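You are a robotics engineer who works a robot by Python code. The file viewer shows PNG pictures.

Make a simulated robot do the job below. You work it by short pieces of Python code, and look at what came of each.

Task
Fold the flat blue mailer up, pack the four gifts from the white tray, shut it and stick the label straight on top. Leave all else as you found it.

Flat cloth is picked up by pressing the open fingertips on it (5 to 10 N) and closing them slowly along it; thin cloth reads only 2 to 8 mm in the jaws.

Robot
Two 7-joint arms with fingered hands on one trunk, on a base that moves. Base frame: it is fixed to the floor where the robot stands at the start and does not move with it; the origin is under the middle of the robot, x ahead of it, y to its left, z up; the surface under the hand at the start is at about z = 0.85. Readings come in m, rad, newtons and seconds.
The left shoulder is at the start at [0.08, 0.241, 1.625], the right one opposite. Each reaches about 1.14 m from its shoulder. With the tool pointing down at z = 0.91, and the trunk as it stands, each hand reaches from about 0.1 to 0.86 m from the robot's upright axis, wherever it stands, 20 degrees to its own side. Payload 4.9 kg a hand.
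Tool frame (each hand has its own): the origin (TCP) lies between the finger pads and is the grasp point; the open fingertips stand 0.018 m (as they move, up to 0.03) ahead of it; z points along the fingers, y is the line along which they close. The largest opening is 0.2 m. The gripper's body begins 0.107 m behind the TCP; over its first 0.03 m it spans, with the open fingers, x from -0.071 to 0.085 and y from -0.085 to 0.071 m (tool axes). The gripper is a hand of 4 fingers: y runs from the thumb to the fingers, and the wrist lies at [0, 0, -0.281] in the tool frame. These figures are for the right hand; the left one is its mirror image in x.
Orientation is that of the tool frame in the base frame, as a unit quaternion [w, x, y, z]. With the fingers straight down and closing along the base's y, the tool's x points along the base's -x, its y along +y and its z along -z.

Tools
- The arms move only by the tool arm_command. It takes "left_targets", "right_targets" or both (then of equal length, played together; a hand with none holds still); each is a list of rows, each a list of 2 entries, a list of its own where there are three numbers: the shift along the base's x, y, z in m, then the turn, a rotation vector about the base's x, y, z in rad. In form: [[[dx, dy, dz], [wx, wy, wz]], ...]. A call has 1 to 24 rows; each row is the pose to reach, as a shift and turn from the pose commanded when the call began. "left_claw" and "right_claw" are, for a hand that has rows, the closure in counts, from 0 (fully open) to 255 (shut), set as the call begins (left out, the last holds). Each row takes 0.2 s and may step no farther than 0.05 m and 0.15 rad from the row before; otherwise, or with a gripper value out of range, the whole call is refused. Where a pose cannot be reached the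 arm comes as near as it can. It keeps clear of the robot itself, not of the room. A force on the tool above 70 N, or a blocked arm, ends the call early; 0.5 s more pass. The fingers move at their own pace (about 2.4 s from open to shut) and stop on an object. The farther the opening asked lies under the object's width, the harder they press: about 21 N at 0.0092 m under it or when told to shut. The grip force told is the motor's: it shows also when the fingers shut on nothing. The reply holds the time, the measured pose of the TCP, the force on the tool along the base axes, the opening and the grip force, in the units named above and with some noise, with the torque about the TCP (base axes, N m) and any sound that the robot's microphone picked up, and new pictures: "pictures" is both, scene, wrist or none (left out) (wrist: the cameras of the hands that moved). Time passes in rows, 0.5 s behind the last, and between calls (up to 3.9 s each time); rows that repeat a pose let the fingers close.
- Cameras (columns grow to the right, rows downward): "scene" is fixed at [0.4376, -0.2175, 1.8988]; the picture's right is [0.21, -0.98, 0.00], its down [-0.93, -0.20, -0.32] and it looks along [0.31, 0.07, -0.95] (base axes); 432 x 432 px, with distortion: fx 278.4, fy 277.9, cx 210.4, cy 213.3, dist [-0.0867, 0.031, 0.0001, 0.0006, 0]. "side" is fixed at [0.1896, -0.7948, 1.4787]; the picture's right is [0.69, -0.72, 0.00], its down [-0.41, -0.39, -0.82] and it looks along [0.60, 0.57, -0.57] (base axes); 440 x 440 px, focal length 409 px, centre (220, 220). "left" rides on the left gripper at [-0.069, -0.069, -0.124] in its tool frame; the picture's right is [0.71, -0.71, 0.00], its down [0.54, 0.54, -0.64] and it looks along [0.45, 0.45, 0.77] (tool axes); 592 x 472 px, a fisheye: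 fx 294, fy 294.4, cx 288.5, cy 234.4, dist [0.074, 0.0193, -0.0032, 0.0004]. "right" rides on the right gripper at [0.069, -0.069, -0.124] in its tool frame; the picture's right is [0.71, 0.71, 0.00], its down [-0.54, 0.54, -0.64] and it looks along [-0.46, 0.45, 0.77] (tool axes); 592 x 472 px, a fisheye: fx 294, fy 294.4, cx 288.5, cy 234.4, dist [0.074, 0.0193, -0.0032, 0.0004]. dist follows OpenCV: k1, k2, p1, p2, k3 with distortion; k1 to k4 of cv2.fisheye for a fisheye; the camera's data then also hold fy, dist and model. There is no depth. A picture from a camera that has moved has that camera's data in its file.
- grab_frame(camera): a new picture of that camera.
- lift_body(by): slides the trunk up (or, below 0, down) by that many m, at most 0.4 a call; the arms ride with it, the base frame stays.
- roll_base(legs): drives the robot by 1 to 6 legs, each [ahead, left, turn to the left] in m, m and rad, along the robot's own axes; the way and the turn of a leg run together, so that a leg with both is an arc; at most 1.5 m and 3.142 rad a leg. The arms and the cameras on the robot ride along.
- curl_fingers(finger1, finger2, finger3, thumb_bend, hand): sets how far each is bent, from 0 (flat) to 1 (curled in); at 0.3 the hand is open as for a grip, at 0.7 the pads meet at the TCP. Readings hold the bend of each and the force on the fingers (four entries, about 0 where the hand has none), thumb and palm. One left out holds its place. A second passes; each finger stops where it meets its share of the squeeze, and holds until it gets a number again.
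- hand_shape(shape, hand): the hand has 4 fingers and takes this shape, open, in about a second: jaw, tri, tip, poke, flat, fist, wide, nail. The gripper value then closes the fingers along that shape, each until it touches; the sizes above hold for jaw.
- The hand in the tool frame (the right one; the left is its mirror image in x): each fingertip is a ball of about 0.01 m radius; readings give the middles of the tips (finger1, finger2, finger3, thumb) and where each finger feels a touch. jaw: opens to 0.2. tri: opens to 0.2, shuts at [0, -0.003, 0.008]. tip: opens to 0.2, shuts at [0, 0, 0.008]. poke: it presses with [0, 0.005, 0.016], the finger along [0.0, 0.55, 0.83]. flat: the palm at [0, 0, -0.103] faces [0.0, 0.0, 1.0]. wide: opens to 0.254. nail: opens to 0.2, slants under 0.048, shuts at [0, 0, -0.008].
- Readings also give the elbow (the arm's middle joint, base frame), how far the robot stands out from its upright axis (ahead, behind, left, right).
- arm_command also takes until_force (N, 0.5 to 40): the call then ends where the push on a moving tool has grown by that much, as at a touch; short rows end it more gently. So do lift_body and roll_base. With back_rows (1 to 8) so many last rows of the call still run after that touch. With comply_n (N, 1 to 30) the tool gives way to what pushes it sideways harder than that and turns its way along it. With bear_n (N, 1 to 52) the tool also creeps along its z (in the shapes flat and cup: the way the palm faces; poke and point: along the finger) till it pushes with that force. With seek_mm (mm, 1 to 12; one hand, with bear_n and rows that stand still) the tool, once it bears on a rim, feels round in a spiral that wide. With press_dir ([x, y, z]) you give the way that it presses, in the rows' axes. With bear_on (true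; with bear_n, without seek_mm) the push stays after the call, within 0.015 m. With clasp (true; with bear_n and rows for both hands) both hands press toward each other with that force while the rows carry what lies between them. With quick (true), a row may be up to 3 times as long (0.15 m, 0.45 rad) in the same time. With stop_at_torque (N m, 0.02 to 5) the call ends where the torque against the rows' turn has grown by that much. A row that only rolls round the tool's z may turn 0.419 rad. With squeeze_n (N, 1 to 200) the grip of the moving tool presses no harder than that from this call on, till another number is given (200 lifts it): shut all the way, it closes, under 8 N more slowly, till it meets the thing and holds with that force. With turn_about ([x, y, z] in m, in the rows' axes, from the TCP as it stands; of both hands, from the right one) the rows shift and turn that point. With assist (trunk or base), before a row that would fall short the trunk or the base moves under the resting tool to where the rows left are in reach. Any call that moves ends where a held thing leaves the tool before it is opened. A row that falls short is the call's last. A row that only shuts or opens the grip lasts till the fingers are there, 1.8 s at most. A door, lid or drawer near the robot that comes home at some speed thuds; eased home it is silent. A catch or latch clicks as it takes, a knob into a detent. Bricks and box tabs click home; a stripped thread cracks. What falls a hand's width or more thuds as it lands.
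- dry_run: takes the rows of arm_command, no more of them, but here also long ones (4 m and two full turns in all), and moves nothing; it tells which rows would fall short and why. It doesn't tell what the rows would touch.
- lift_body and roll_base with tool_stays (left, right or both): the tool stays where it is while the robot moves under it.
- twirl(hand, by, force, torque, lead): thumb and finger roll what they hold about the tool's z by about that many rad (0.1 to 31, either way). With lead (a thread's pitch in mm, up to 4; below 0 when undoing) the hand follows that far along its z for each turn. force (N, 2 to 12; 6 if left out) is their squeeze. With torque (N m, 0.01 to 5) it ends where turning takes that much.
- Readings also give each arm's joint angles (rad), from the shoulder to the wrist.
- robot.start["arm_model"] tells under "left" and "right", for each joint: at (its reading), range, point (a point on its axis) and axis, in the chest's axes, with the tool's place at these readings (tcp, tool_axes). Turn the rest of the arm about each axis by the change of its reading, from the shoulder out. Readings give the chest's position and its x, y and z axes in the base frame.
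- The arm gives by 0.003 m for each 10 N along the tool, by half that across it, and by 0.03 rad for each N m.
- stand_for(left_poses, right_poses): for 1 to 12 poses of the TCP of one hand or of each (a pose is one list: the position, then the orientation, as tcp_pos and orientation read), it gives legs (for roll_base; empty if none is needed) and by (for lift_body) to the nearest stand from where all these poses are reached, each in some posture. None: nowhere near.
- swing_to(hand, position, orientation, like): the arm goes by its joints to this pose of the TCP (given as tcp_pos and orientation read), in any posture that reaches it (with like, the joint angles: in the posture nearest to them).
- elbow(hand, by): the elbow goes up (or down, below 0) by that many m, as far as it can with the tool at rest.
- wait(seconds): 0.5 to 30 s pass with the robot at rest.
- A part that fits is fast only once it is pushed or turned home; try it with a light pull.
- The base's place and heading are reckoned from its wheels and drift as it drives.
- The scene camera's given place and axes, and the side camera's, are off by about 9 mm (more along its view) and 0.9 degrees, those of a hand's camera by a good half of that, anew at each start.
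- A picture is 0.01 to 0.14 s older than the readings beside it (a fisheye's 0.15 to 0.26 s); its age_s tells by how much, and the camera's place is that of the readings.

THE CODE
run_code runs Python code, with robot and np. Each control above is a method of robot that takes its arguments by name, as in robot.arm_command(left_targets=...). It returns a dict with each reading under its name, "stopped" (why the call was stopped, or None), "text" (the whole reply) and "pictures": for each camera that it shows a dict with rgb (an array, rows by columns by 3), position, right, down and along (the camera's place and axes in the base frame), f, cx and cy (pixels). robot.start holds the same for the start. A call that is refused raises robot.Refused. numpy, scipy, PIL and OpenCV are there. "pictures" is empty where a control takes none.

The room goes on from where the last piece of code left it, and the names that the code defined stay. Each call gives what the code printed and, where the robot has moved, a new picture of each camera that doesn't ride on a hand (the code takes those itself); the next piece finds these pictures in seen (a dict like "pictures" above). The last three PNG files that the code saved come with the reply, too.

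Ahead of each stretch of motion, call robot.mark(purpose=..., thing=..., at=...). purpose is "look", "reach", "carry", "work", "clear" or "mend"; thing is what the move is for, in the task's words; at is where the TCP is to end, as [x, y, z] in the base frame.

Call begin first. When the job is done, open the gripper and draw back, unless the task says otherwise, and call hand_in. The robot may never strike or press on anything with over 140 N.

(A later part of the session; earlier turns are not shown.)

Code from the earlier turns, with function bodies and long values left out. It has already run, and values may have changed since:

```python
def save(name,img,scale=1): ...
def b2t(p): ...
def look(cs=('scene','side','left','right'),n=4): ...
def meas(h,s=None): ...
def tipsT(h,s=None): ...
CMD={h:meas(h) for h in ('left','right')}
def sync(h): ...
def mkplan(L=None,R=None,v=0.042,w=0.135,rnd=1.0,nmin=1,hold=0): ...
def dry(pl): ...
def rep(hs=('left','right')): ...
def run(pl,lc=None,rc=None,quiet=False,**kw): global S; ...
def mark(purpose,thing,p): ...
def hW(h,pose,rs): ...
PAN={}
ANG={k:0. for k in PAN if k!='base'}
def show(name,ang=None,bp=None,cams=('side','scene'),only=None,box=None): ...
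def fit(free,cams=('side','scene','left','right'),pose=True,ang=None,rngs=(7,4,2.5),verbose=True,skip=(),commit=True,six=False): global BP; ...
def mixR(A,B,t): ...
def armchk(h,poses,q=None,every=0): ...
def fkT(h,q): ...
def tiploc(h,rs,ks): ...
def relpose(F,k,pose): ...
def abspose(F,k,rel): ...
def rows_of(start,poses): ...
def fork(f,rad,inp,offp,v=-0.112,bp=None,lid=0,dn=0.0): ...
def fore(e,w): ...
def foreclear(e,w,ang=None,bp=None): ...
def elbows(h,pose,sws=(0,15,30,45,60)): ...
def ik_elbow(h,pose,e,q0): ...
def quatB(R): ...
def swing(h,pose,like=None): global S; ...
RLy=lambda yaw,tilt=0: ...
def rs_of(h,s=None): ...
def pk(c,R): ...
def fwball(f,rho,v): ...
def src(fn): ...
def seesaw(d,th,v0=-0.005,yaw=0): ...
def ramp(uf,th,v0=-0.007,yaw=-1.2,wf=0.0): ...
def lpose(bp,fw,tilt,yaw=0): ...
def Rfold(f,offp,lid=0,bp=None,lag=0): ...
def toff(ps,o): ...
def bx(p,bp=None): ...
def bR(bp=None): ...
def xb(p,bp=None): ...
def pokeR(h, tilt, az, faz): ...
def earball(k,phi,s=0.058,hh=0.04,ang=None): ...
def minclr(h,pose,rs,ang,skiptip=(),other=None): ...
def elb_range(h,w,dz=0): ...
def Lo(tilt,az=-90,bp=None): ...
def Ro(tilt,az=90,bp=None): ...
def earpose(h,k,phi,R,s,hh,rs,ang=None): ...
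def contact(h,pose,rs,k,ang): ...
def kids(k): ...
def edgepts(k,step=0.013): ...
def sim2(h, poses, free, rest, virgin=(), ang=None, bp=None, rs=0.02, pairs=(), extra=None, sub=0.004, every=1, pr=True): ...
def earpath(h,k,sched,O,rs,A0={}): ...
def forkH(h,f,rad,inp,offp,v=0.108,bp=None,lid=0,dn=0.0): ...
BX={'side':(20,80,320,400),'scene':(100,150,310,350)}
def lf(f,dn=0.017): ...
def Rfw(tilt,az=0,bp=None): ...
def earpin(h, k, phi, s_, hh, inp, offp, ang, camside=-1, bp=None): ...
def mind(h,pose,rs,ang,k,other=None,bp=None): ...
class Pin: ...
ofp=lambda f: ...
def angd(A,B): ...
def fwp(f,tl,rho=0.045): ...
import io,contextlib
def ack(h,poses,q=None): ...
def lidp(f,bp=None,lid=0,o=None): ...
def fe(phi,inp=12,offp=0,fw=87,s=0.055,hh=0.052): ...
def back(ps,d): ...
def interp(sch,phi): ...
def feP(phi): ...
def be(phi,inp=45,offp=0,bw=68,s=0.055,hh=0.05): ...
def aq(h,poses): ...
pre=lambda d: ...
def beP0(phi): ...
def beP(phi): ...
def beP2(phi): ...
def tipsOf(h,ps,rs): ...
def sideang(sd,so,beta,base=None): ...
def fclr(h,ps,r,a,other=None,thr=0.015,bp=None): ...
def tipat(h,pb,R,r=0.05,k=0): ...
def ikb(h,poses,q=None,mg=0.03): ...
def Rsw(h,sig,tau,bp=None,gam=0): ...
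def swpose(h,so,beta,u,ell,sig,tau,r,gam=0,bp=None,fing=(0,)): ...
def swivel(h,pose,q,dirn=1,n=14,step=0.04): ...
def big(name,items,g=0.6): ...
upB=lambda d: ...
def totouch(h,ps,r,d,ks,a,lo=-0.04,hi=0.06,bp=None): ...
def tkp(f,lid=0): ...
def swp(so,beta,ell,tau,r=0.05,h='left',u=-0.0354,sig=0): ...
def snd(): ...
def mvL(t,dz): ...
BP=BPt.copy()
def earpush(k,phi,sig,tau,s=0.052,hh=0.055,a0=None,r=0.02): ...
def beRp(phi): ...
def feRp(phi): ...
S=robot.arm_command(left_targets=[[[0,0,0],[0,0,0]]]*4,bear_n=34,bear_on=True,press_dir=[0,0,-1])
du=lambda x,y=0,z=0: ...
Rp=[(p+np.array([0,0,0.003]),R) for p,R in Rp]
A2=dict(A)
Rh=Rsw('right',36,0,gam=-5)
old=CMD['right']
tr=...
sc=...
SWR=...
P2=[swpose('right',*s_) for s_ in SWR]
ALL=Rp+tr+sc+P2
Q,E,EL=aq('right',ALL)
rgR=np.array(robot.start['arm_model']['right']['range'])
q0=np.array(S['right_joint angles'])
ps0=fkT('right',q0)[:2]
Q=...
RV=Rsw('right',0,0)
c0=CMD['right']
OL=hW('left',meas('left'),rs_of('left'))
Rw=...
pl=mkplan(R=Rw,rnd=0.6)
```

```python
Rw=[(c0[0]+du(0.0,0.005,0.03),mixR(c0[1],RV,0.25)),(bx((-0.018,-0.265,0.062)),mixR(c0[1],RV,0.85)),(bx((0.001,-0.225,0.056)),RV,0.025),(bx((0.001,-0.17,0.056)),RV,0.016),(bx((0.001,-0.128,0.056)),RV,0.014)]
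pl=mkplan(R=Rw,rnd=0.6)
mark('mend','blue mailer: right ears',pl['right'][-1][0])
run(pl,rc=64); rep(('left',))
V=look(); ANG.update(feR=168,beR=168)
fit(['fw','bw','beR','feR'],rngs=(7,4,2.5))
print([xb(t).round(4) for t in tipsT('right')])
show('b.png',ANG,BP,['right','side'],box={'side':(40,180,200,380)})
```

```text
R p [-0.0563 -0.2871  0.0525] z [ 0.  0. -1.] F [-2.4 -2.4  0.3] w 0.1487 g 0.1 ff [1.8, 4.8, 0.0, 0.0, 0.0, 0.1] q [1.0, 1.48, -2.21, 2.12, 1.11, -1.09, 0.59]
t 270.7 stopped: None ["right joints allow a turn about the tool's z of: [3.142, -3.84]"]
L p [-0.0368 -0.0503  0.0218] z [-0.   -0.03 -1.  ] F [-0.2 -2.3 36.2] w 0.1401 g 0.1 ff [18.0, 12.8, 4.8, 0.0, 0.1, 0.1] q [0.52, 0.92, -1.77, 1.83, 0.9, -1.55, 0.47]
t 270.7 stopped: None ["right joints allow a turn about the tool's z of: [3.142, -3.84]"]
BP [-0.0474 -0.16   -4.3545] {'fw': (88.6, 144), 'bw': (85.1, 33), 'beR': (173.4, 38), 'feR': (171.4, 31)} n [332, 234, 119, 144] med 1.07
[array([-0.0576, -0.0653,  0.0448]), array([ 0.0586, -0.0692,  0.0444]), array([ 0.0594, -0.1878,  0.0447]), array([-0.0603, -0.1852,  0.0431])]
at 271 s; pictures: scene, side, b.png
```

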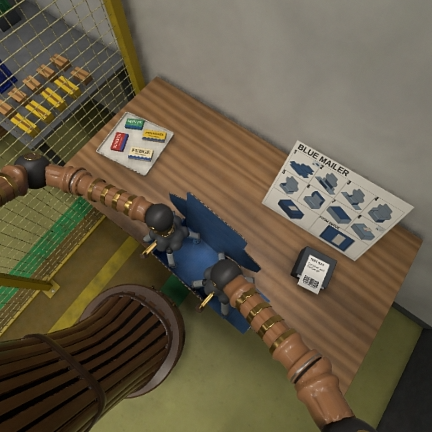

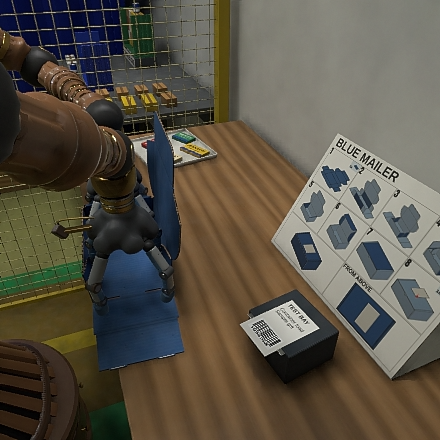

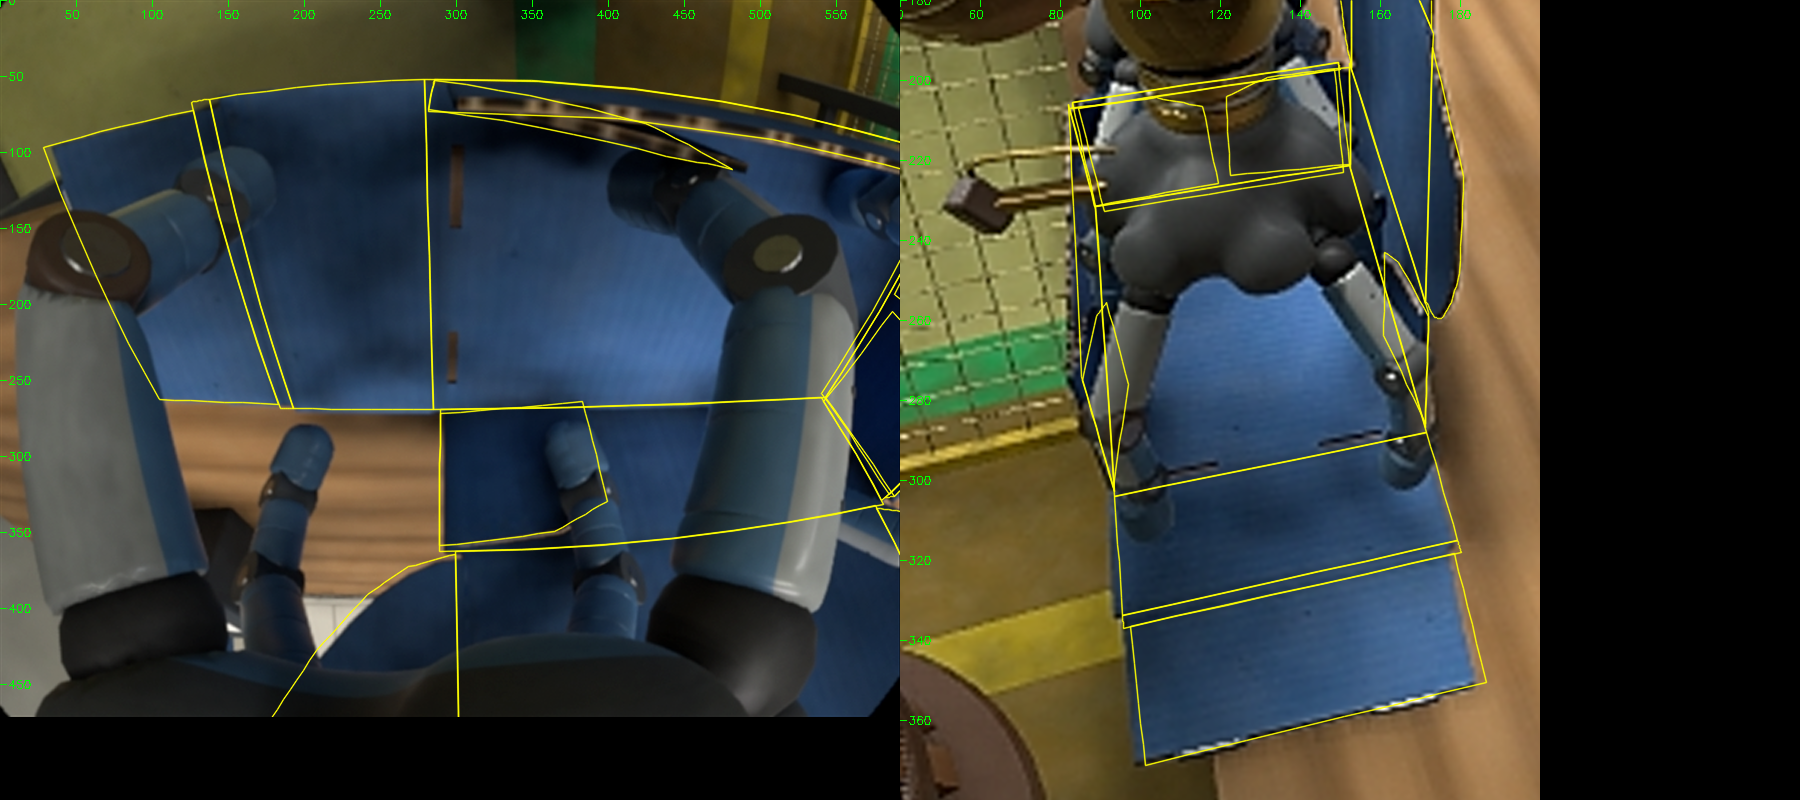

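```python
BP[2]=-4.8
c0=CMD['right']; p0=xb(c0[0]); print(p0)
Rp=[(bx((p0[0],v_,0.056)),c0[1]) for v_ in (-0.14,-0.155,-0.168,-0.178,-0.187,-0.195,-0.203,-0.215)]
Rh=Rsw('right',36,0,gam=-5)
old=CMD['right']; CMD['right']=Rp[-1]
tr=mkplan(R=[(bx((-0.02,-0.26,0.06)),mixR(c0[1],Rh,0.25)),tipat('right',(-0.102,-0.28,0.04),mixR(c0[1],Rh,0.88)),tipat('right',(-0.102,-0.284,0.006),Rh)+(0.022,)],w=0.145)['right']; CMD['right']=old
A2=dict(ANG); A2.update(feR=88,beR=88)
for i,ps in enumerate(tr): print(xb(ps[0]).round(3),fclr('right',ps,max(0.05,0.085-0.0084*i),A2,OL,thr=0.012))
ack('right',Rp+tr)
mark('work','blue mailer: right ears',Rp[-1][0])
run({'right':Rp})
mark('reach','blue mailer: right side flap',tr[-1][0])
run({'right':tr},rc=153); rep(('left',))
V=look(); ANG.update(feR=88,beR=88)
fit(['fw','bw','beR','feR'],rngs=(7,4,2.5))
print([xb(t).round(4) for t in tipsT('right')], tipsT('right')[:,0], b2t(np.array(S['right_elbow'])))
show('b.png',ANG,BP,['side','scene'],box=BX)
```

```text
[-0.00046836 -0.1273098   0.056     ]
[-0.016 -0.247  0.059] {}
[-0.032 -0.271  0.061] {}
[-0.05  -0.29   0.063] {}
[-0.065 -0.305  0.062] {}
[-0.073 -0.314  0.052] {}
[-0.075 -0.317  0.033] {}
right forearm-trunk 0.504 ik err 0.0002 last q [ 1.86  1.39 -2.55  2.3  -0.01 -0.71  0.47] elbow [-0.57 -0.7   0.49] max|v| 0.72 min elbow w 0.49 | q4max 2.36 q6 -1.08 -0.71
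R p [-0.0639 -0.374   0.0504] z [ 0.  0. -1.] F [ 0.3 -0.1  0.4] w 0.15 g 0.2 ff [0.0, 0.0, 0.1, 0.0, 0.1, 0.0] q [1.14, 1.56, -2.26, 2.12, 1.15, -1.0, 0.42]
t 272.8 stopped: None ["right joints allow a turn about the tool's z of: [3.491, -3.665]"]
R p [-0.147  -0.4685  0.0306] z [ 0.59  0.   -0.81] F [-0.4  0.5 -1. ] w 0.0794 g 0.1 ff [0.1, 0.0, 0.0, 0.1, 0.0, 0.0] q [1.86, 1.4, -2.56, 2.3, -0.04, -0.7, 0.48]
t 274.5 stopped: None ["right joints allow a turn about the tool's z of: [2.443, -3.491]"]
L p [-0.0375 -0.0488  0.021 ] z [-0.   -0.03 -1.  ] F [-0.9 -3.1 34.9] w 0.1397 g 0.0 ff [17.7, 13.1, 4.2, 0.0, 0.1, 0.0] q [0.52, 0.92, -1.77, 1.83, 0.9, -1.55, 0.47]
t 274.5 stopped: None ["right joints allow a turn about the tool's z of: [2.443, -3.491]"]
BP [-0.0478 -0.1596 -5.1311] {'fw': (87.4, 151), 'bw': (84.9, 50), 'beR': (95.4, 77), 'feR': (96.6, 82)} n [472, 408, 120, 72] med 0.96
[array([-0.0966, -0.2857,  0.006 ]), array([-0.0442, -0.2811,  0.044 ]), array([-0.0372, -0.3461,  0.0441]), array([-0.0918, -0.3537,  0.0036])] [-0.16958015 -0.11697018 -0.11588793 -0.17088136] [-0.56527374 -0.69131878  0.49220009]
at 274 s; pictures: scene, side, b.png
```

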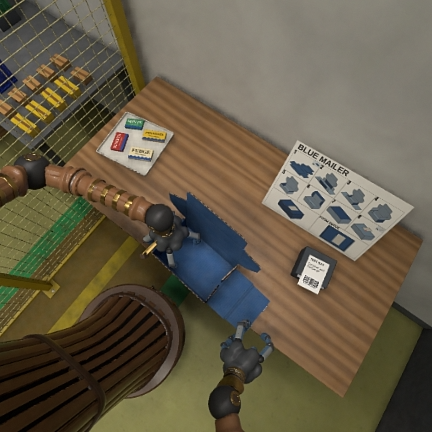

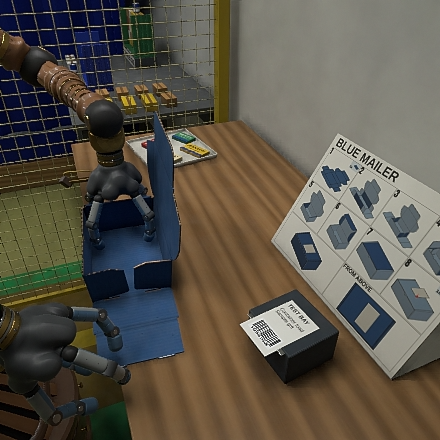

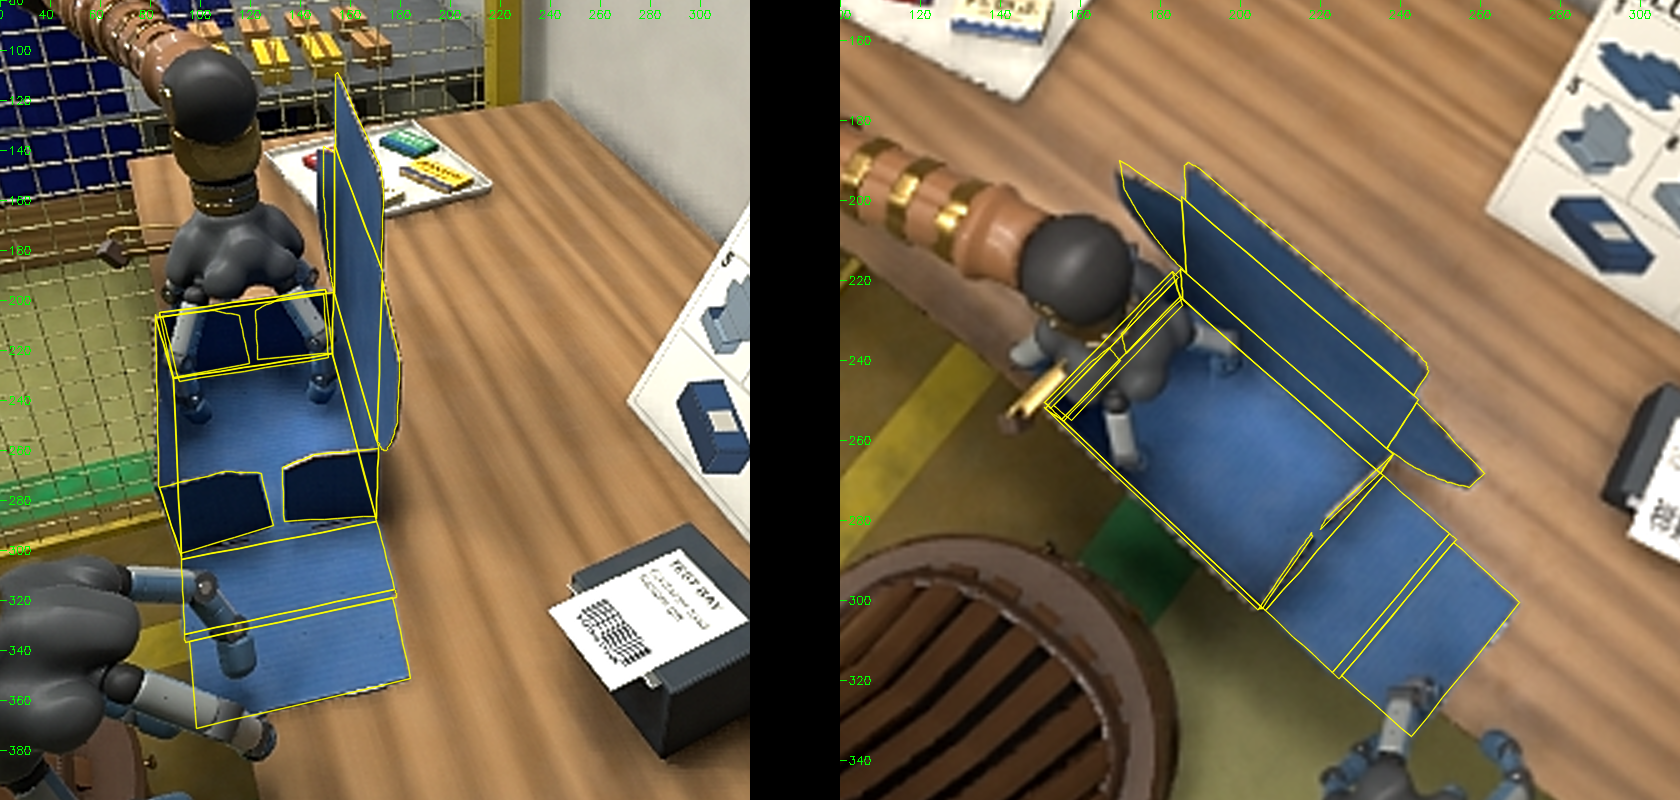

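```python
off=tipsT('right')[0]-tipsOf('right',CMD['right'],[0.05]*4)[0]; print(off, meas('right')[0]-CMD['right'][0])
Rh=Rsw('right',36,0,gam=-5)
sc=[tipat('right',(-0.098,-0.285,-0.011),Rh),tipat('right',(-0.087,-0.285,-0.021),Rh),tipat('right',(-0.071,-0.285,-0.02),Rh)]
SWR=[(4,0,-0.0655,0.066,38,0,0.05,-5),(9,0,-0.064,0.067,39,3,0.05,-5),(16,0,-0.061,0.067,40,6,0.05,-4),(25,3,-0.058,0.067,41,10,0.05,-3),(34,6,-0.055,0.067,41,14,0.05,-2),(43,8,-0.052,0.067,40,17,0.05,-1),(54,10,-0.047,0.066,39,20,0.05,0),(65,10,-0.044,0.066,38,22,0.05,0),(76,10,-0.042,0.065,36,24,0.05,0),(86,10,-0.04,0.064,33,26,0.05,0)]
P2=[swpose('right',*s_) for s_ in SWR]
for s_,ps in zip(SWR,P2): print(s_[:2],fclr('right',ps,0.05,sideang('R',s_[0],s_[1]),OL,thr=0.012))
Rp=[(p-off*np.array([0.7,0.5,0.5]),R) for p,R in sc+P2]
print(max(angd(a[1],b[1]) for a,b in zip([CMD['right']]+Rp,Rp)),max(np.linalg.norm(a[0]-b[0]) for a,b in zip([CMD['right']]+Rp,Rp)))
mark('work','blue mailer: right side wall',Rp[-1][0])
run({'right':Rp}); rep(('left',))
V=look(); ANG.update(soR=86,ssR=6,siR=6)
fit(['fw','bw','soR','siR'],rngs=(10,7,4,2.5))
show('b.png',ANG,BP,['right','scene'],box=BX)
```

```text
[ 3.21224058e-03 -1.00154115e-03 -4.37795473e-06] [ 0.00179382  0.00126326 -0.00265339]
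(4, 0) {'f1:siR': 0, 'f1:table': 8, 'f2:siR': 6, 'th:table': 8}
(9, 0) {'f1:siR': 0, 'f1:table': 6, 'f2:siR': 6, 'th:table': 7}
(16, 0) {'f1:siR': 0, 'f1:table': 12, 'f2:siR': 3, 'th:table': 8}
(25, 3) {'f1:siR': 0, 'f2:siR': 3}
(34, 6) {'f1:siR': 0, 'f2:siR': 10}
(43, 8) {'f1:siR': 0}
(54, 10) {'f1:siR': 0}
(65, 10) {'f1:siR': 0}
(76, 10) {'f1:siR': 0}
(86, 10) {'f1:siR': 0}
4.275226948770523 0.03392576493048808
R p [-0.1449 -0.47    0.0223] z [ 0.59  0.   -0.81] F [-0.6  0.3 -0.2] w 0.0802 g 0.1 ff [0.1, 0.1, 0.0, 0.1, 0.1, 0.1] q [1.86, 1.38, -2.56, 2.28, -0.04, -0.7, 0.48]
t 275.2 stopped: None ['right hand out of reach, approached as far as the arm can: row 1 (row 1: joint 1, 3 at its end (1 is at the shoulder); short by 0.01 m and 0.0 rad)', "right joints allow a turn about the tool's z of: [2.443, -3.491]"]
L p [-0.0375 -0.0486  0.0211] z [-0.   -0.03 -1.  ] F [-0.9 -2.2 35.6] w 0.1399 g 0.0 ff [18.3, 11.6, 5.7, 0.1, 0.0, 0.0] q [0.52, 0.92, -1.76, 1.83, 0.9, -1.55, 0.47]
t 275.2 stopped: None ['right hand out of reach, approached as far as the arm can: row 1 (row 1: joint 1, 3 at its end (1 is at the shoulder); short by 0.01 m and 0.0 rad)', "right joints allow a turn about the tool's z of: [2.443, -3.491]"]
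BP [-0.0494 -0.1597 -5.0382] {'fw': (88.9, 113), 'bw': (84.5, 29), 'soR': (93.8, 93), 'siR': (-11.8, 101)} n [394, 395, 125, 43] med 0.91
at 275 s; pictures: scene, side, b.png
```

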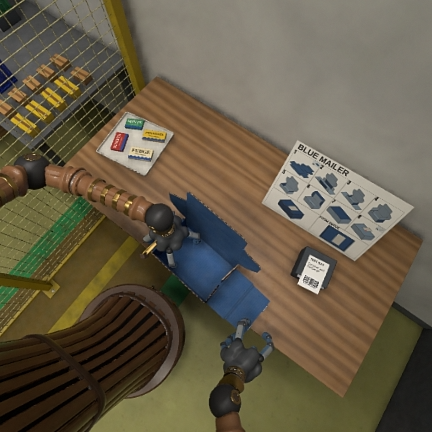

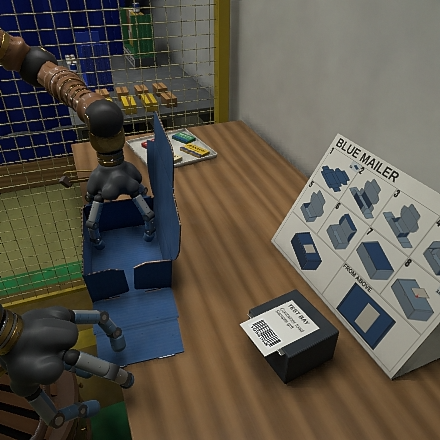

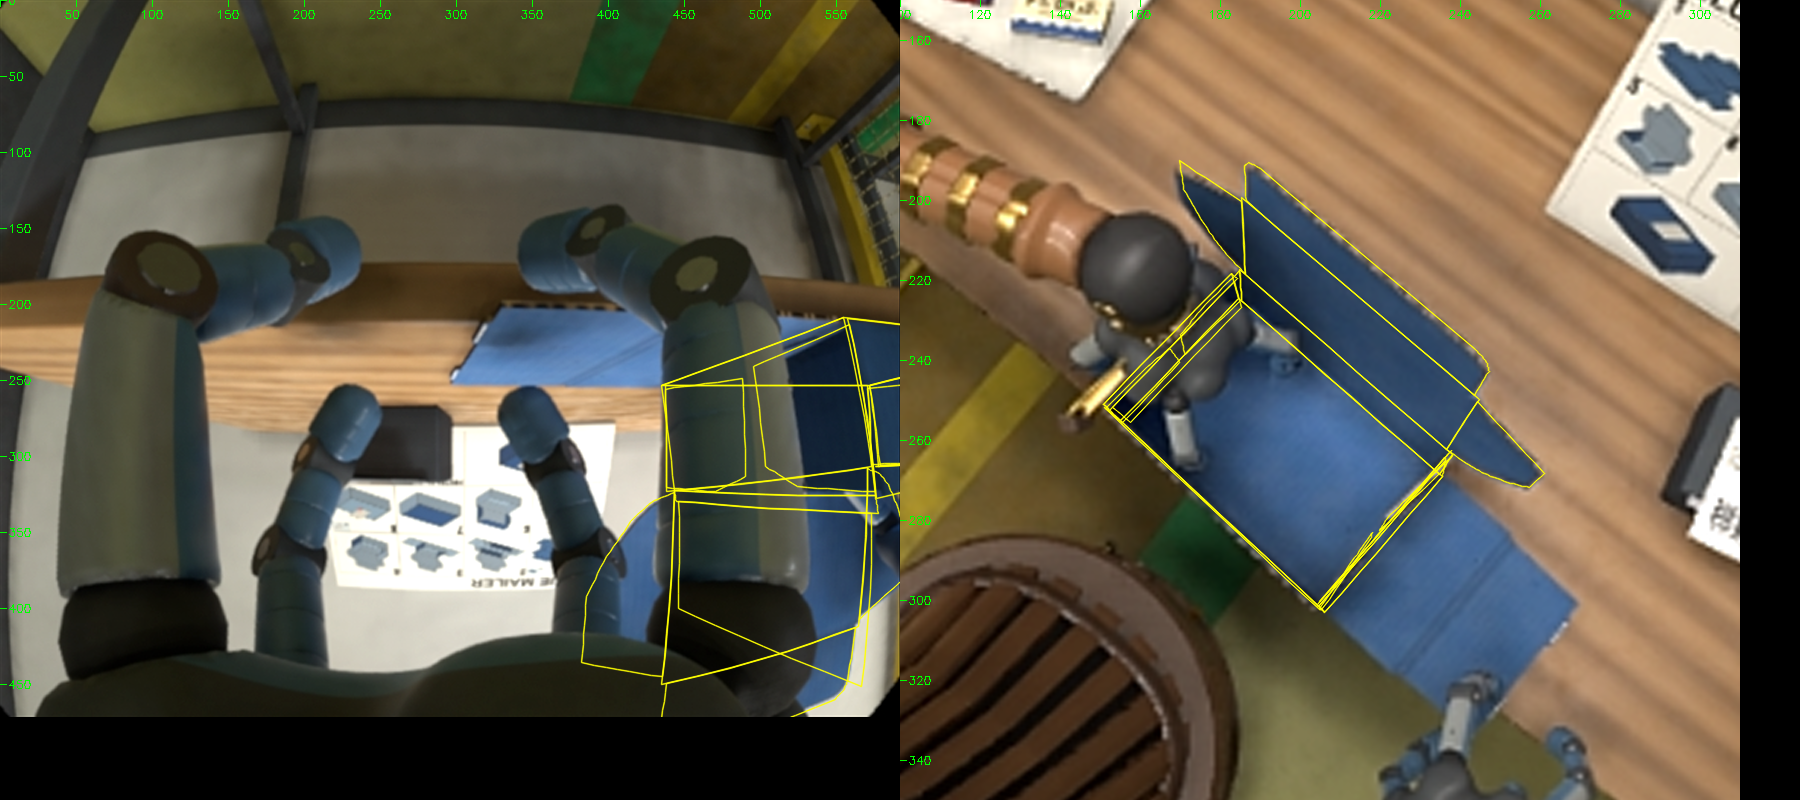

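```python
sync('right'); ANG.update(soR=0,ssR=0,siR=0,fw=87.4,bw=85)
fit(['fw','bw'],rngs=(7,4,2.5))
print(xb(tipsT('right')[0]))
Rh=Rsw('right',33,0,gam=-6); Rh2=Rsw('right',34.5,0,gam=-6)
sc=[tipat('right',(-0.092,-0.285,-0.012),Rh),tipat('right',(-0.083,-0.285,-0.019),Rh),tipat('right',(-0.073,-0.285,-0.02),Rh2)]
SWR=[(5,0,-0.066,0.067,36,0,0.05,-6),(10,0,-0.064,0.068,38,1,0.05,-5),(17,0,-0.060,0.068,39,2,0.05,-4),(25,3,-0.056,0.068,39,5,0.05,-3),(34,6,-0.053,0.068,39,9,0.05,-2),(43,8,-0.05,0.067,38,14,0.05,-1),(54,10,-0.046,0.066,37,19,0.05,0),(65,10,-0.044,0.066,36,22,0.05,0),(76,10,-0.042,0.065,34,24,0.05,0),(86,10,-0.04,0.064,32,26,0.05,0)]
P2=[swpose('right',*s_) for s_ in SWR]
for ps in sc: print(fclr('right',ps,0.05,ANG,OL,thr=0.012))
for s_,ps in zip(SWR,P2): print(s_[:2],fclr('right',ps,0.05,sideang('R',s_[0],s_[1]),OL,thr=0.012))
Rp=sc+P2
Q,E,EL=aq('right',Rp); print(Q[:,[0,2,3]].round(2).T,E.round(3))
dry({'right':Rp})
```

```text
BP [-0.0478 -0.1595 -5.2192] {'fw': (87.2, 153), 'bw': (84.8, 50)} n [476, 410, 121, 91] med 0.93
[-0.09564667 -0.28448949 -0.00485541]
{'f1:siR': 7, 'f2:siR': 12}
{'f1:siR': 6, 'f2:siR': 5, 'f2:table': 8, 'f3:table': 8}
{'f1:siR': 1, 'f2:siR': 5, 'f2:table': 8, 'f3:table': 8}
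(5, 0) {'f1:siR': 0, 'f1:table': 9, 'f2:siR': 4, 'th:table': 8}
(10, 0) {'f1:siR': 0, 'f1:table': 7, 'f2:siR': 5, 'th:table': 7}
(17, 0) {'f1:siR': 0, 'f2:siR': 2}
(25, 3) {'f1:siR': 0, 'f2:siR': 0}
(34, 6) {'f1:siR': 0, 'f2:siR': 7}
(43, 8) {'f1:siR': 0}
(54, 10) {'f1:siR': 0}
(65, 10) {'f1:siR': 0}
(76, 10) {'f1:siR': 0}
(86, 10) {'f1:siR': -1}
[[ 1.77  1.75  1.76  1.78  1.82  1.84  1.84  1.84  1.83  1.81  1.77  1.72
   1.66]
 [-2.55 -2.54 -2.53 -2.51 -2.51 -2.49 -2.46 -2.42 -2.39 -2.36 -2.33 -2.31
  -2.29]
 [ 2.25  2.22  2.2   2.22  2.24  2.26  2.29  2.33  2.35  2.38  2.42  2.45
   2.45]] [0. 0. 0. 0. 0. 0. 0. 0. 0. 0. 0. 0. 0.]
13 rows: every row is in reach
right fingertips at the last pose, as now bent (base frame): [[0.486, -0.221, 1.003], [0.53, -0.265, 1.037], [0.499, -0.319, 1.006], [0.455, -0.276, 0.972]]
at 275 s; pictures: scene, side
```

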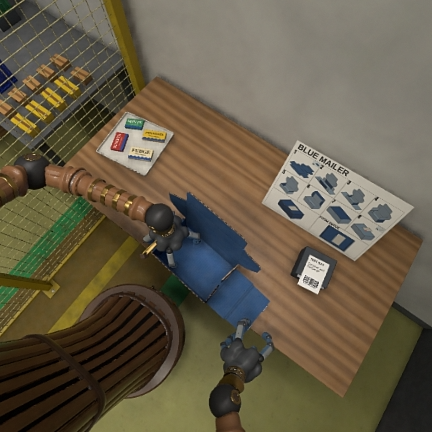

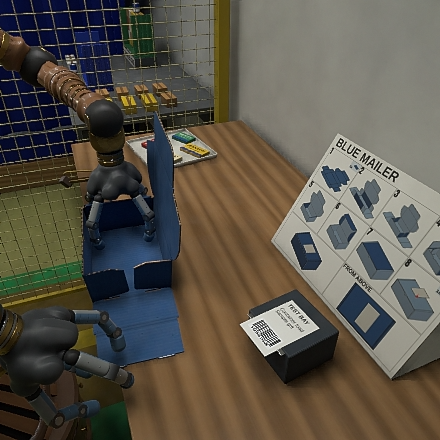

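```python
rr=0.058
Rh=Rsw('right',32,0,gam=-5); Rh2=Rsw('right',33.5,0,gam=-5)
sc=[tipat('right',(-0.094,-0.285,-0.011),Rh,rr),tipat('right',(-0.085,-0.285,-0.02),Rh,rr),tipat('right',(-0.074,-0.285,-0.022),Rh2,rr)]
SWR=[(5,0,-0.066,0.067,35,0,rr,-5),(10,0,-0.064,0.068,37,1,rr,-4),(17,0,-0.060,0.068,38,2,rr,-3),(25,3,-0.056,0.068,38,5,rr,-2),(34,6,-0.053,0.068,38,9,rr,-1),(43,8,-0.05,0.067,37,14,rr,0),(54,10,-0.046,0.066,36,19,rr,0),(65,10,-0.044,0.066,35,22,rr,0),(76,10,-0.043,0.065,33,24,rr,0),(86,10,-0.042,0.064,31,26,rr,0)]
P2=[swpose('right',*s_) for s_ in SWR]
for ps in sc: print(fclr('right',ps,rr,ANG,OL,thr=0.012))
for s_,ps in zip(SWR,P2): print(s_[:2],fclr('right',ps,rr,sideang('R',s_[0],s_[1]),OL,thr=0.012))
Rp=sc+P2
Q,E,EL=aq('right',Rp); print(Q[:,[0,2,3]].round(2).T,E.round(3))
if Q[:,0].max()<1.855 and Q[:,2].min()>-2.556:
    mark('work','blue mailer: right side wall',Rp[-1][0])
    run({'right':Rp},rc=133); rep(('left',))
    V=look(); ANG.update(soR=86,ssR=6,siR=6)
    fit(['fw','bw','soR','siR'],rngs=(10,7,4,2.5))
    show('b.png',ANG,BP,['right','scene'],box=BX)
```

```text
{'f1:siR': 8}
{'f1:siR': 8, 'f2:siR': 8, 'f2:table': 11, 'f3:table': 11}
{'f1:siR': 3, 'f2:siR': 8, 'f2:table': 11, 'f3:table': 11}
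(5, 0) {'f1:siR': 0, 'f1:table': 9, 'f2:siR': 8, 'th:table': 9}
(10, 0) {'f1:siR': 0, 'f1:table': 7, 'f2:siR': 8, 'th:table': 9}
(17, 0) {'f1:siR': 0, 'f1:table': 12, 'f2:siR': 5, 'th:table': 12}
(25, 3) {'f1:siR': 0, 'f2:siR': 4}
(34, 6) {'f1:siR': 0}
(43, 8) {'f1:siR': 0}
(54, 10) {'f1:siR': 0}
(65, 10) {'f1:siR': 0}
(76, 10) {'f1:siR': 0}
(86, 10) {'f1:siR': 0}
[[ 1.75  1.73  1.74  1.75  1.8   1.82  1.82  1.82  1.81  1.78  1.75  1.7
   1.64]
 [-2.53 -2.53 -2.52 -2.5  -2.49 -2.47 -2.44 -2.41 -2.38 -2.35 -2.32 -2.3
  -2.29]
 [ 2.25  2.22  2.2   2.21  2.23  2.26  2.28  2.32  2.34  2.37  2.41  2.43
   2.43]] [0. 0. 0. 0. 0. 0. 0. 0. 0. 0. 0. 0. 0.]
R p [-0.0778 -0.3537  0.1611] z [ 0.54  0.33 -0.77] F [ 0.6  0.6 -0.4] w 0.0954 g 0.0 ff [0.6, 0.1, 0.1, 0.0, 0.0, 0.0] q [1.66, 1.56, -2.3, 2.44, 0.48, -0.55, 0.71]
t 278.3 stopped: None ["right joints allow a turn about the tool's z of: [2.618, -4.712]"]
L p [-0.0375 -0.0489  0.0212] z [-0.   -0.02 -1.  ] F [-1.7 -2.3 33. ] w 0.1399 g 0.1 ff [17.2, 11.9, 3.9, 0.0, 0.0, 0.0] q [0.52, 0.92, -1.77, 1.82, 0.9, -1.55, 0.48]
t 278.3 stopped: None ["right joints allow a turn about the tool's z of: [2.618, -4.712]"]
BP [-0.049  -0.1607 -4.484 ] {'fw': (89.8, 93), 'bw': (84.5, 37), 'soR': (85.1, 59), 'siR': (3.9, 100)} n [266, 351, 111, 165] med 1.10
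at 278 s; pictures: scene, side, b.png
```

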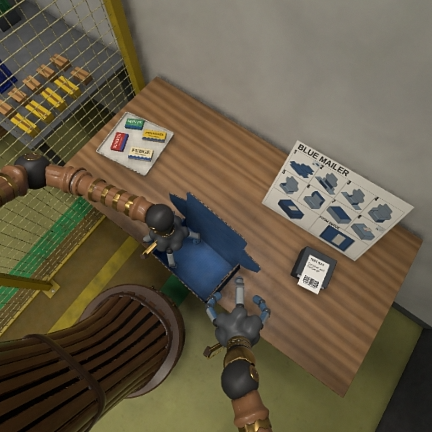

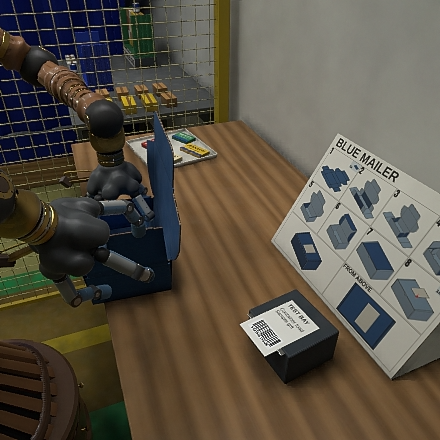

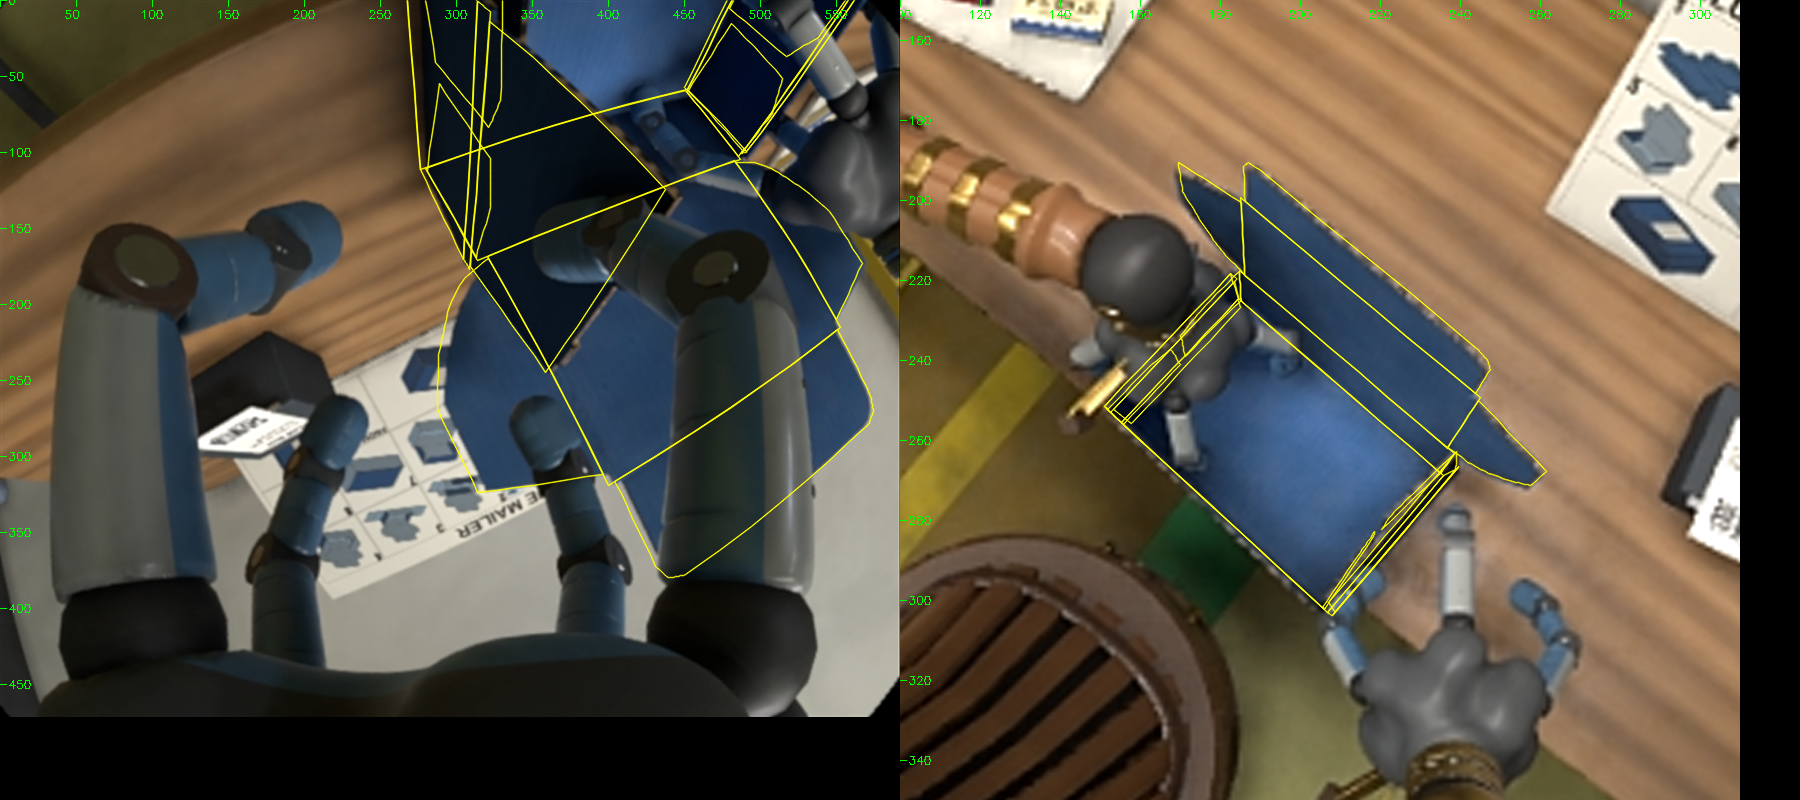

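```python
print(ANG); print(BP)
print({k:(np.round(v[0],4)) for k,v in CMD.items()})
print(PAN.keys())
V=look()
print(V.keys())
show('a.png',ANG,BP,['scene','side'])
```

```text
{'fw': np.float64(89.79418620905602), 'bw': np.float64(84.51578819773084), 'lid': 0, 'tk': 0, 'feL': 90, 'beL': 90, 'lfL': 0, 'soL': 90, 'ssL': 90, 'siL': 90, 'feR': np.float64(96.6076228019427), 'beR': np.float64(95.43987774165599), 'lfR': 0, 'soR': np.float64(85.13529006958987), 'ssR': 6, 'siR': np.float64(3.8772944981550133)}
[-0.04902378 -0.16070585 -4.48401611]
{'left': array([-0.0361, -0.0454,  0.03  ]), 'right': array([-0.0762, -0.3499,  0.1617])}
dict_keys(['base', 'fw', 'bw', 'lid', 'tk', 'feL', 'beL', 'lfL', 'soL', 'ssL', 'siL', 'feR', 'beR', 'lfR', 'soR', 'ssR', 'siR'])
dict_keys(['scene', 'side', 'left', 'right'])
at 278 s; pictures: a.png
```

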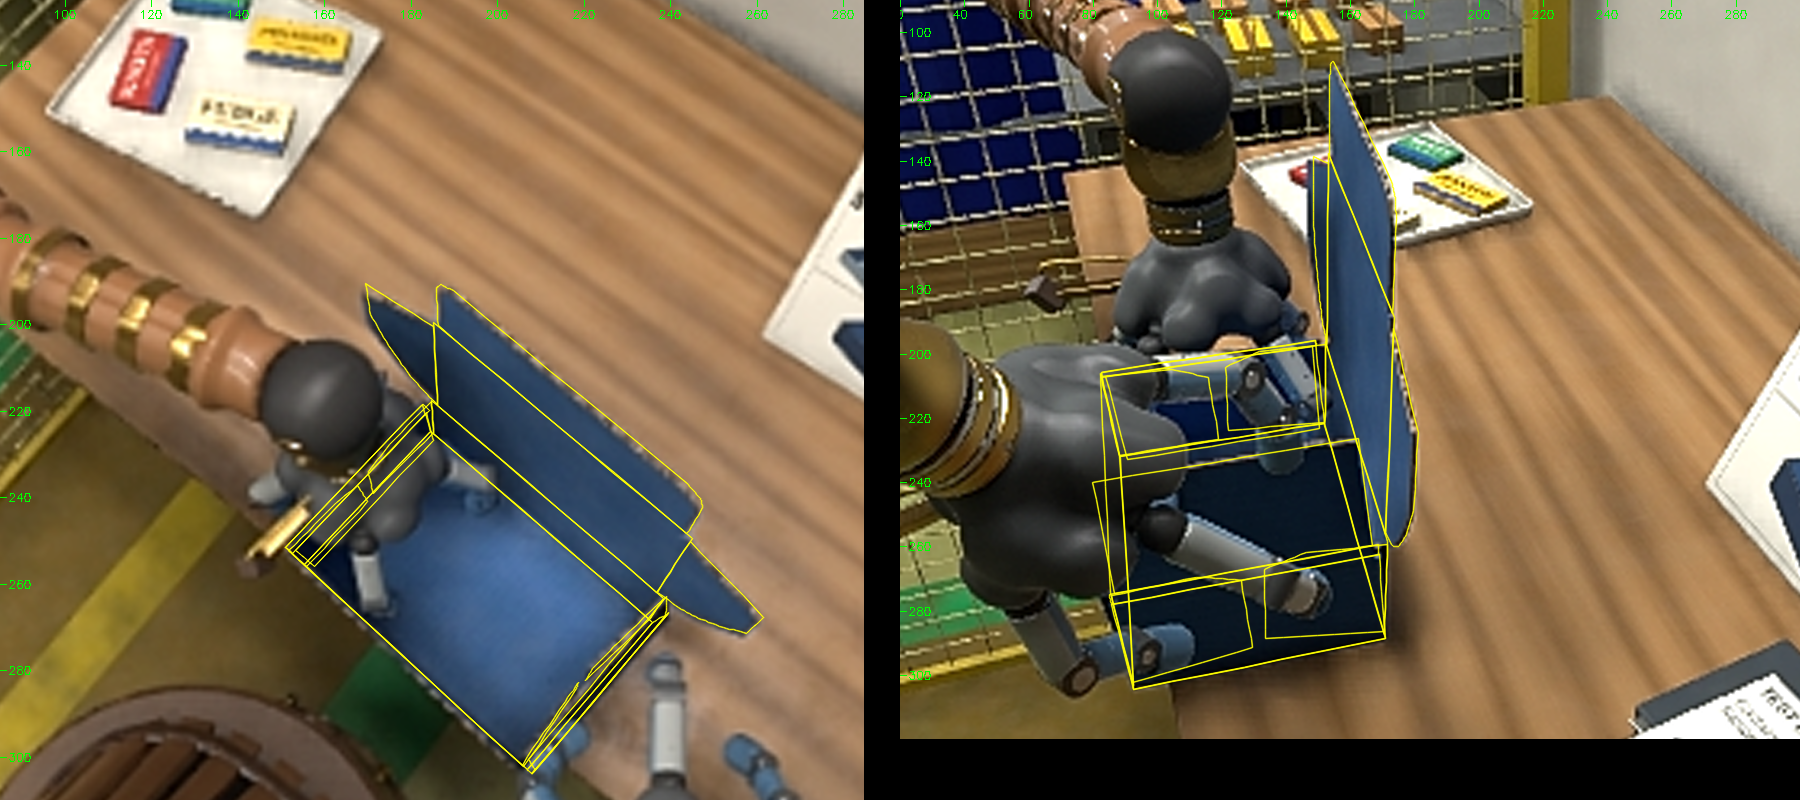

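```python
print(BP, globals().get('BX'))
seq=[(90,18,-.039,.063,30,26),(91,28,-.038,.061,27,25),(91,40,-.037,.059,22,23),(91,52,-.036,.057,17,20),(91,64,-.035,.055,10,16),(91,76,-.035,.052,4,11)]
PS=[swpose('right',*s,0.05) for s in seq]+[swp(90,86,.047,5,h='right'),swp(90,94,.046,3,h='right'),swp(90,102,.045,1,h='right')]
for p in PS: print(np.round(p[0],4), np.round(xb(p[0]),4), np.round(p[1][:,2],2))
Q,E,el=aq('right',PS)
print(np.round(Q,2)); print(np.round(E,4)); print(np.round(el,3))
rep()
for s,p in zip(seq+[(90,86),(90,94),(90,102)],PS):
    a=sideang('R',s[0],s[1]) if True else None
    print(s[:2], fclr('right',p,0.05,a))
save('b.png',np.hstack([V['left']['rgb'],V['right']['rgb']]).astype(np.uint8),1.5)
```

```text
[-0.04902378 -0.16070585 -4.48401611] {'side': (20, 80, 320, 400), 'scene': (100, 150, 310, 350)}
[-0.0743 -0.3248  0.1603] [-0.0124 -0.1655  0.1603] [ 0.53  0.34 -0.78]
[-0.071  -0.3109  0.1553] [-0.0101 -0.1515  0.1553] [ 0.48  0.34 -0.81]
[-0.0671 -0.2984  0.1477] [-0.0072 -0.1387  0.1477] [ 0.4   0.33 -0.85]
[-0.0635 -0.2878  0.1387] [-0.0045 -0.1278  0.1387] [ 0.32  0.3  -0.9 ]
[-0.0599 -0.279   0.1276] [-0.0016 -0.1188  0.1276] [ 0.19  0.26 -0.95]
[-0.0582 -0.2737  0.1157] [-0.0003 -0.1134  0.1157] [ 0.08  0.18 -0.98]
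[-0.0581 -0.2757  0.1091] [-0.     -0.1154  0.1091] [ 0.01  0.09 -1.  ]
[-0.058  -0.2743  0.1035] [-0.     -0.1139  0.1035] [ 0.    0.05 -1.  ]
[-0.0579 -0.2737  0.0979] [-0.     -0.1133  0.0979] [ 0.    0.02 -1.  ]
[[ 1.6   1.52 -2.28  2.44  0.48 -0.61  0.73]
 [ 1.52  1.53 -2.27  2.43  0.54 -0.64  0.75]
 [ 1.41  1.58 -2.26  2.4   0.66 -0.66  0.75]
 [ 1.29  1.62 -2.25  2.37  0.78 -0.68  0.75]
 [ 1.13  1.69 -2.27  2.3   0.99 -0.68  0.7 ]
 [ 0.99  1.73 -2.28  2.23  1.18 -0.72  0.64]
 [ 0.89  1.75 -2.3   2.18  1.29 -0.8   0.62]
 [ 0.86  1.74 -2.3   2.17  1.28 -0.83  0.66]
 [ 0.83  1.74 -2.31  2.17  1.26 -0.86  0.69]]
[0.     0.     0.0001 0.0002 0.     0.     0.0001 0.     0.    ]
[[-0.452 -0.717  0.555]
 [-0.418 -0.714  0.562]
 [-0.366 -0.706  0.584]
 [-0.314 -0.69   0.605]
 [-0.251 -0.659  0.636]
 [-0.202 -0.624  0.652]
 [-0.169 -0.594  0.661]
 [-0.159 -0.585  0.657]
 [-0.15  -0.576  0.653]]
L p [-0.0375 -0.0489  0.0212] z [-0.   -0.02 -1.  ] F [-1.7 -2.3 33. ] w 0.1399 g 0.1 ff [17.2, 11.9, 3.9, 0.0, 0.0, 0.0] q [0.52, 0.92, -1.77, 1.82, 0.9, -1.55, 0.48]
R p [-0.0778 -0.3537  0.1611] z [ 0.54  0.33 -0.77] F [ 0.6  0.6 -0.4] w 0.0954 g 0.0 ff [0.6, 0.1, 0.1, 0.0, 0.0, 0.0] q [1.66, 1.56, -2.3, 2.44, 0.48, -0.55, 0.71]
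t 278.3 stopped: None ["right joints allow a turn about the tool's z of: [2.618, -4.712]"]
(90, 18) {'f1:siR': 0}
(91, 28) {'f1:siR': 0}
(91, 40) {'f1:siR': 0}
(91, 52) {'f1:siR': 0}
(91, 64) {'f1:siR': 0, 'f2:siR': 12}
(91, 76) {'f1:siR': 0, 'f2:siR': 4, 'f3:soR': 15, 'f3:ssR': 14, 'f3:siR': 14, 'th:soR': 10, 'th:ssR': 10, 'th:siR': 11}
(90, 86) {'f1:siR': 0, 'f2:siR': 0, 'f3:soR': 12, 'f3:ssR': 12, 'f3:siR': 13, 'th:soR': 12, 'th:ssR': 12, 'th:siR': 13}
(90, 94) {'f1:siR': 0, 'f2:siR': 0, 'f3:soR': 8, 'f3:ssR': 8, 'f3:siR': 11, 'th:soR': 8, 'th:ssR': 8, 'th:siR': 11}
(90, 102) {'f1:siR': 0, 'f2:siR': 0, 'f3:beR': 14, 'f3:soR': 6, 'f3:ssR': 6, 'f3:siR': 11, 'th:soR': 6, 'th:ssR': 6, 'th:siR': 11}
at 278 s; pictures: b.png
```

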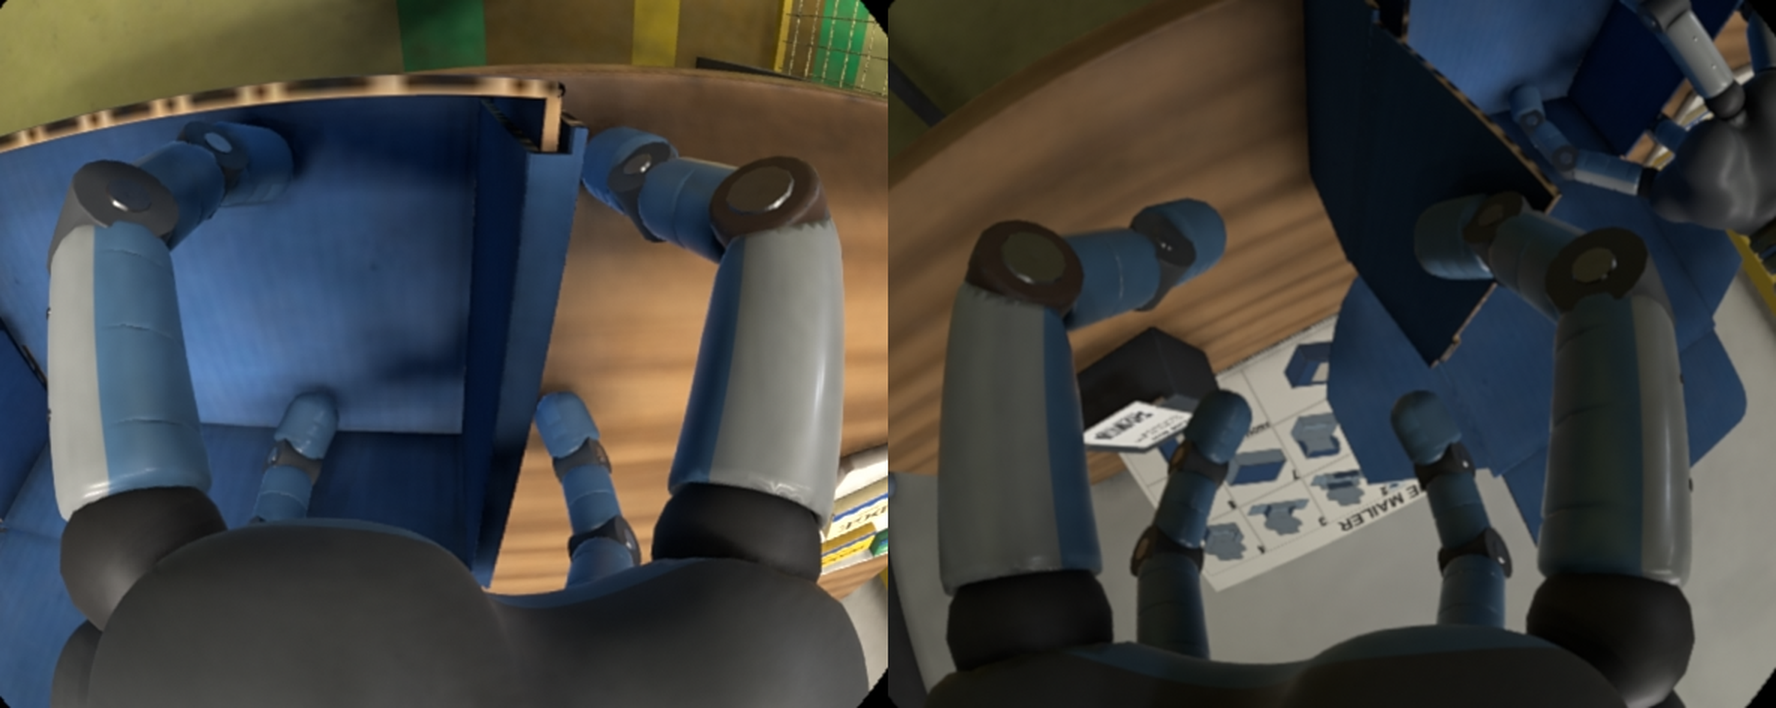

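```python
pl=mkplan(R=PS[:6],v=0.02,w=0.1)
print(pl.keys() if hasattr(pl,'keys') else type(pl))
mark('work','right inner wall of the blue mailer',PS[5][0])
run(pl,rc=153,until_force=9)
V=look()
a=sideang('R',91,76)
show('a.png',a,BP,['scene','side'],box=BX)
save('b.png',np.hstack([V['left']['rgb'],V['right']['rgb']]).astype(np.uint8),1.5)
```

```text
dict_keys(['right'])
R p [-0.057  -0.2734  0.1158] z [ 0.08  0.19 -0.98] F [1.1 0.  2.3] w 0.0797 g 0.1 ff [2.1, 0.1, 0.0, 0.0, 0.1, 0.0] q [1.0, 1.75, -2.28, 2.25, 1.18, -0.71, 0.65]
t 282.6 stopped: None ["right joints allow a turn about the tool's z of: [3.142, -3.84]"]
at 283 s; pictures: scene, side, a.png, b.png
```

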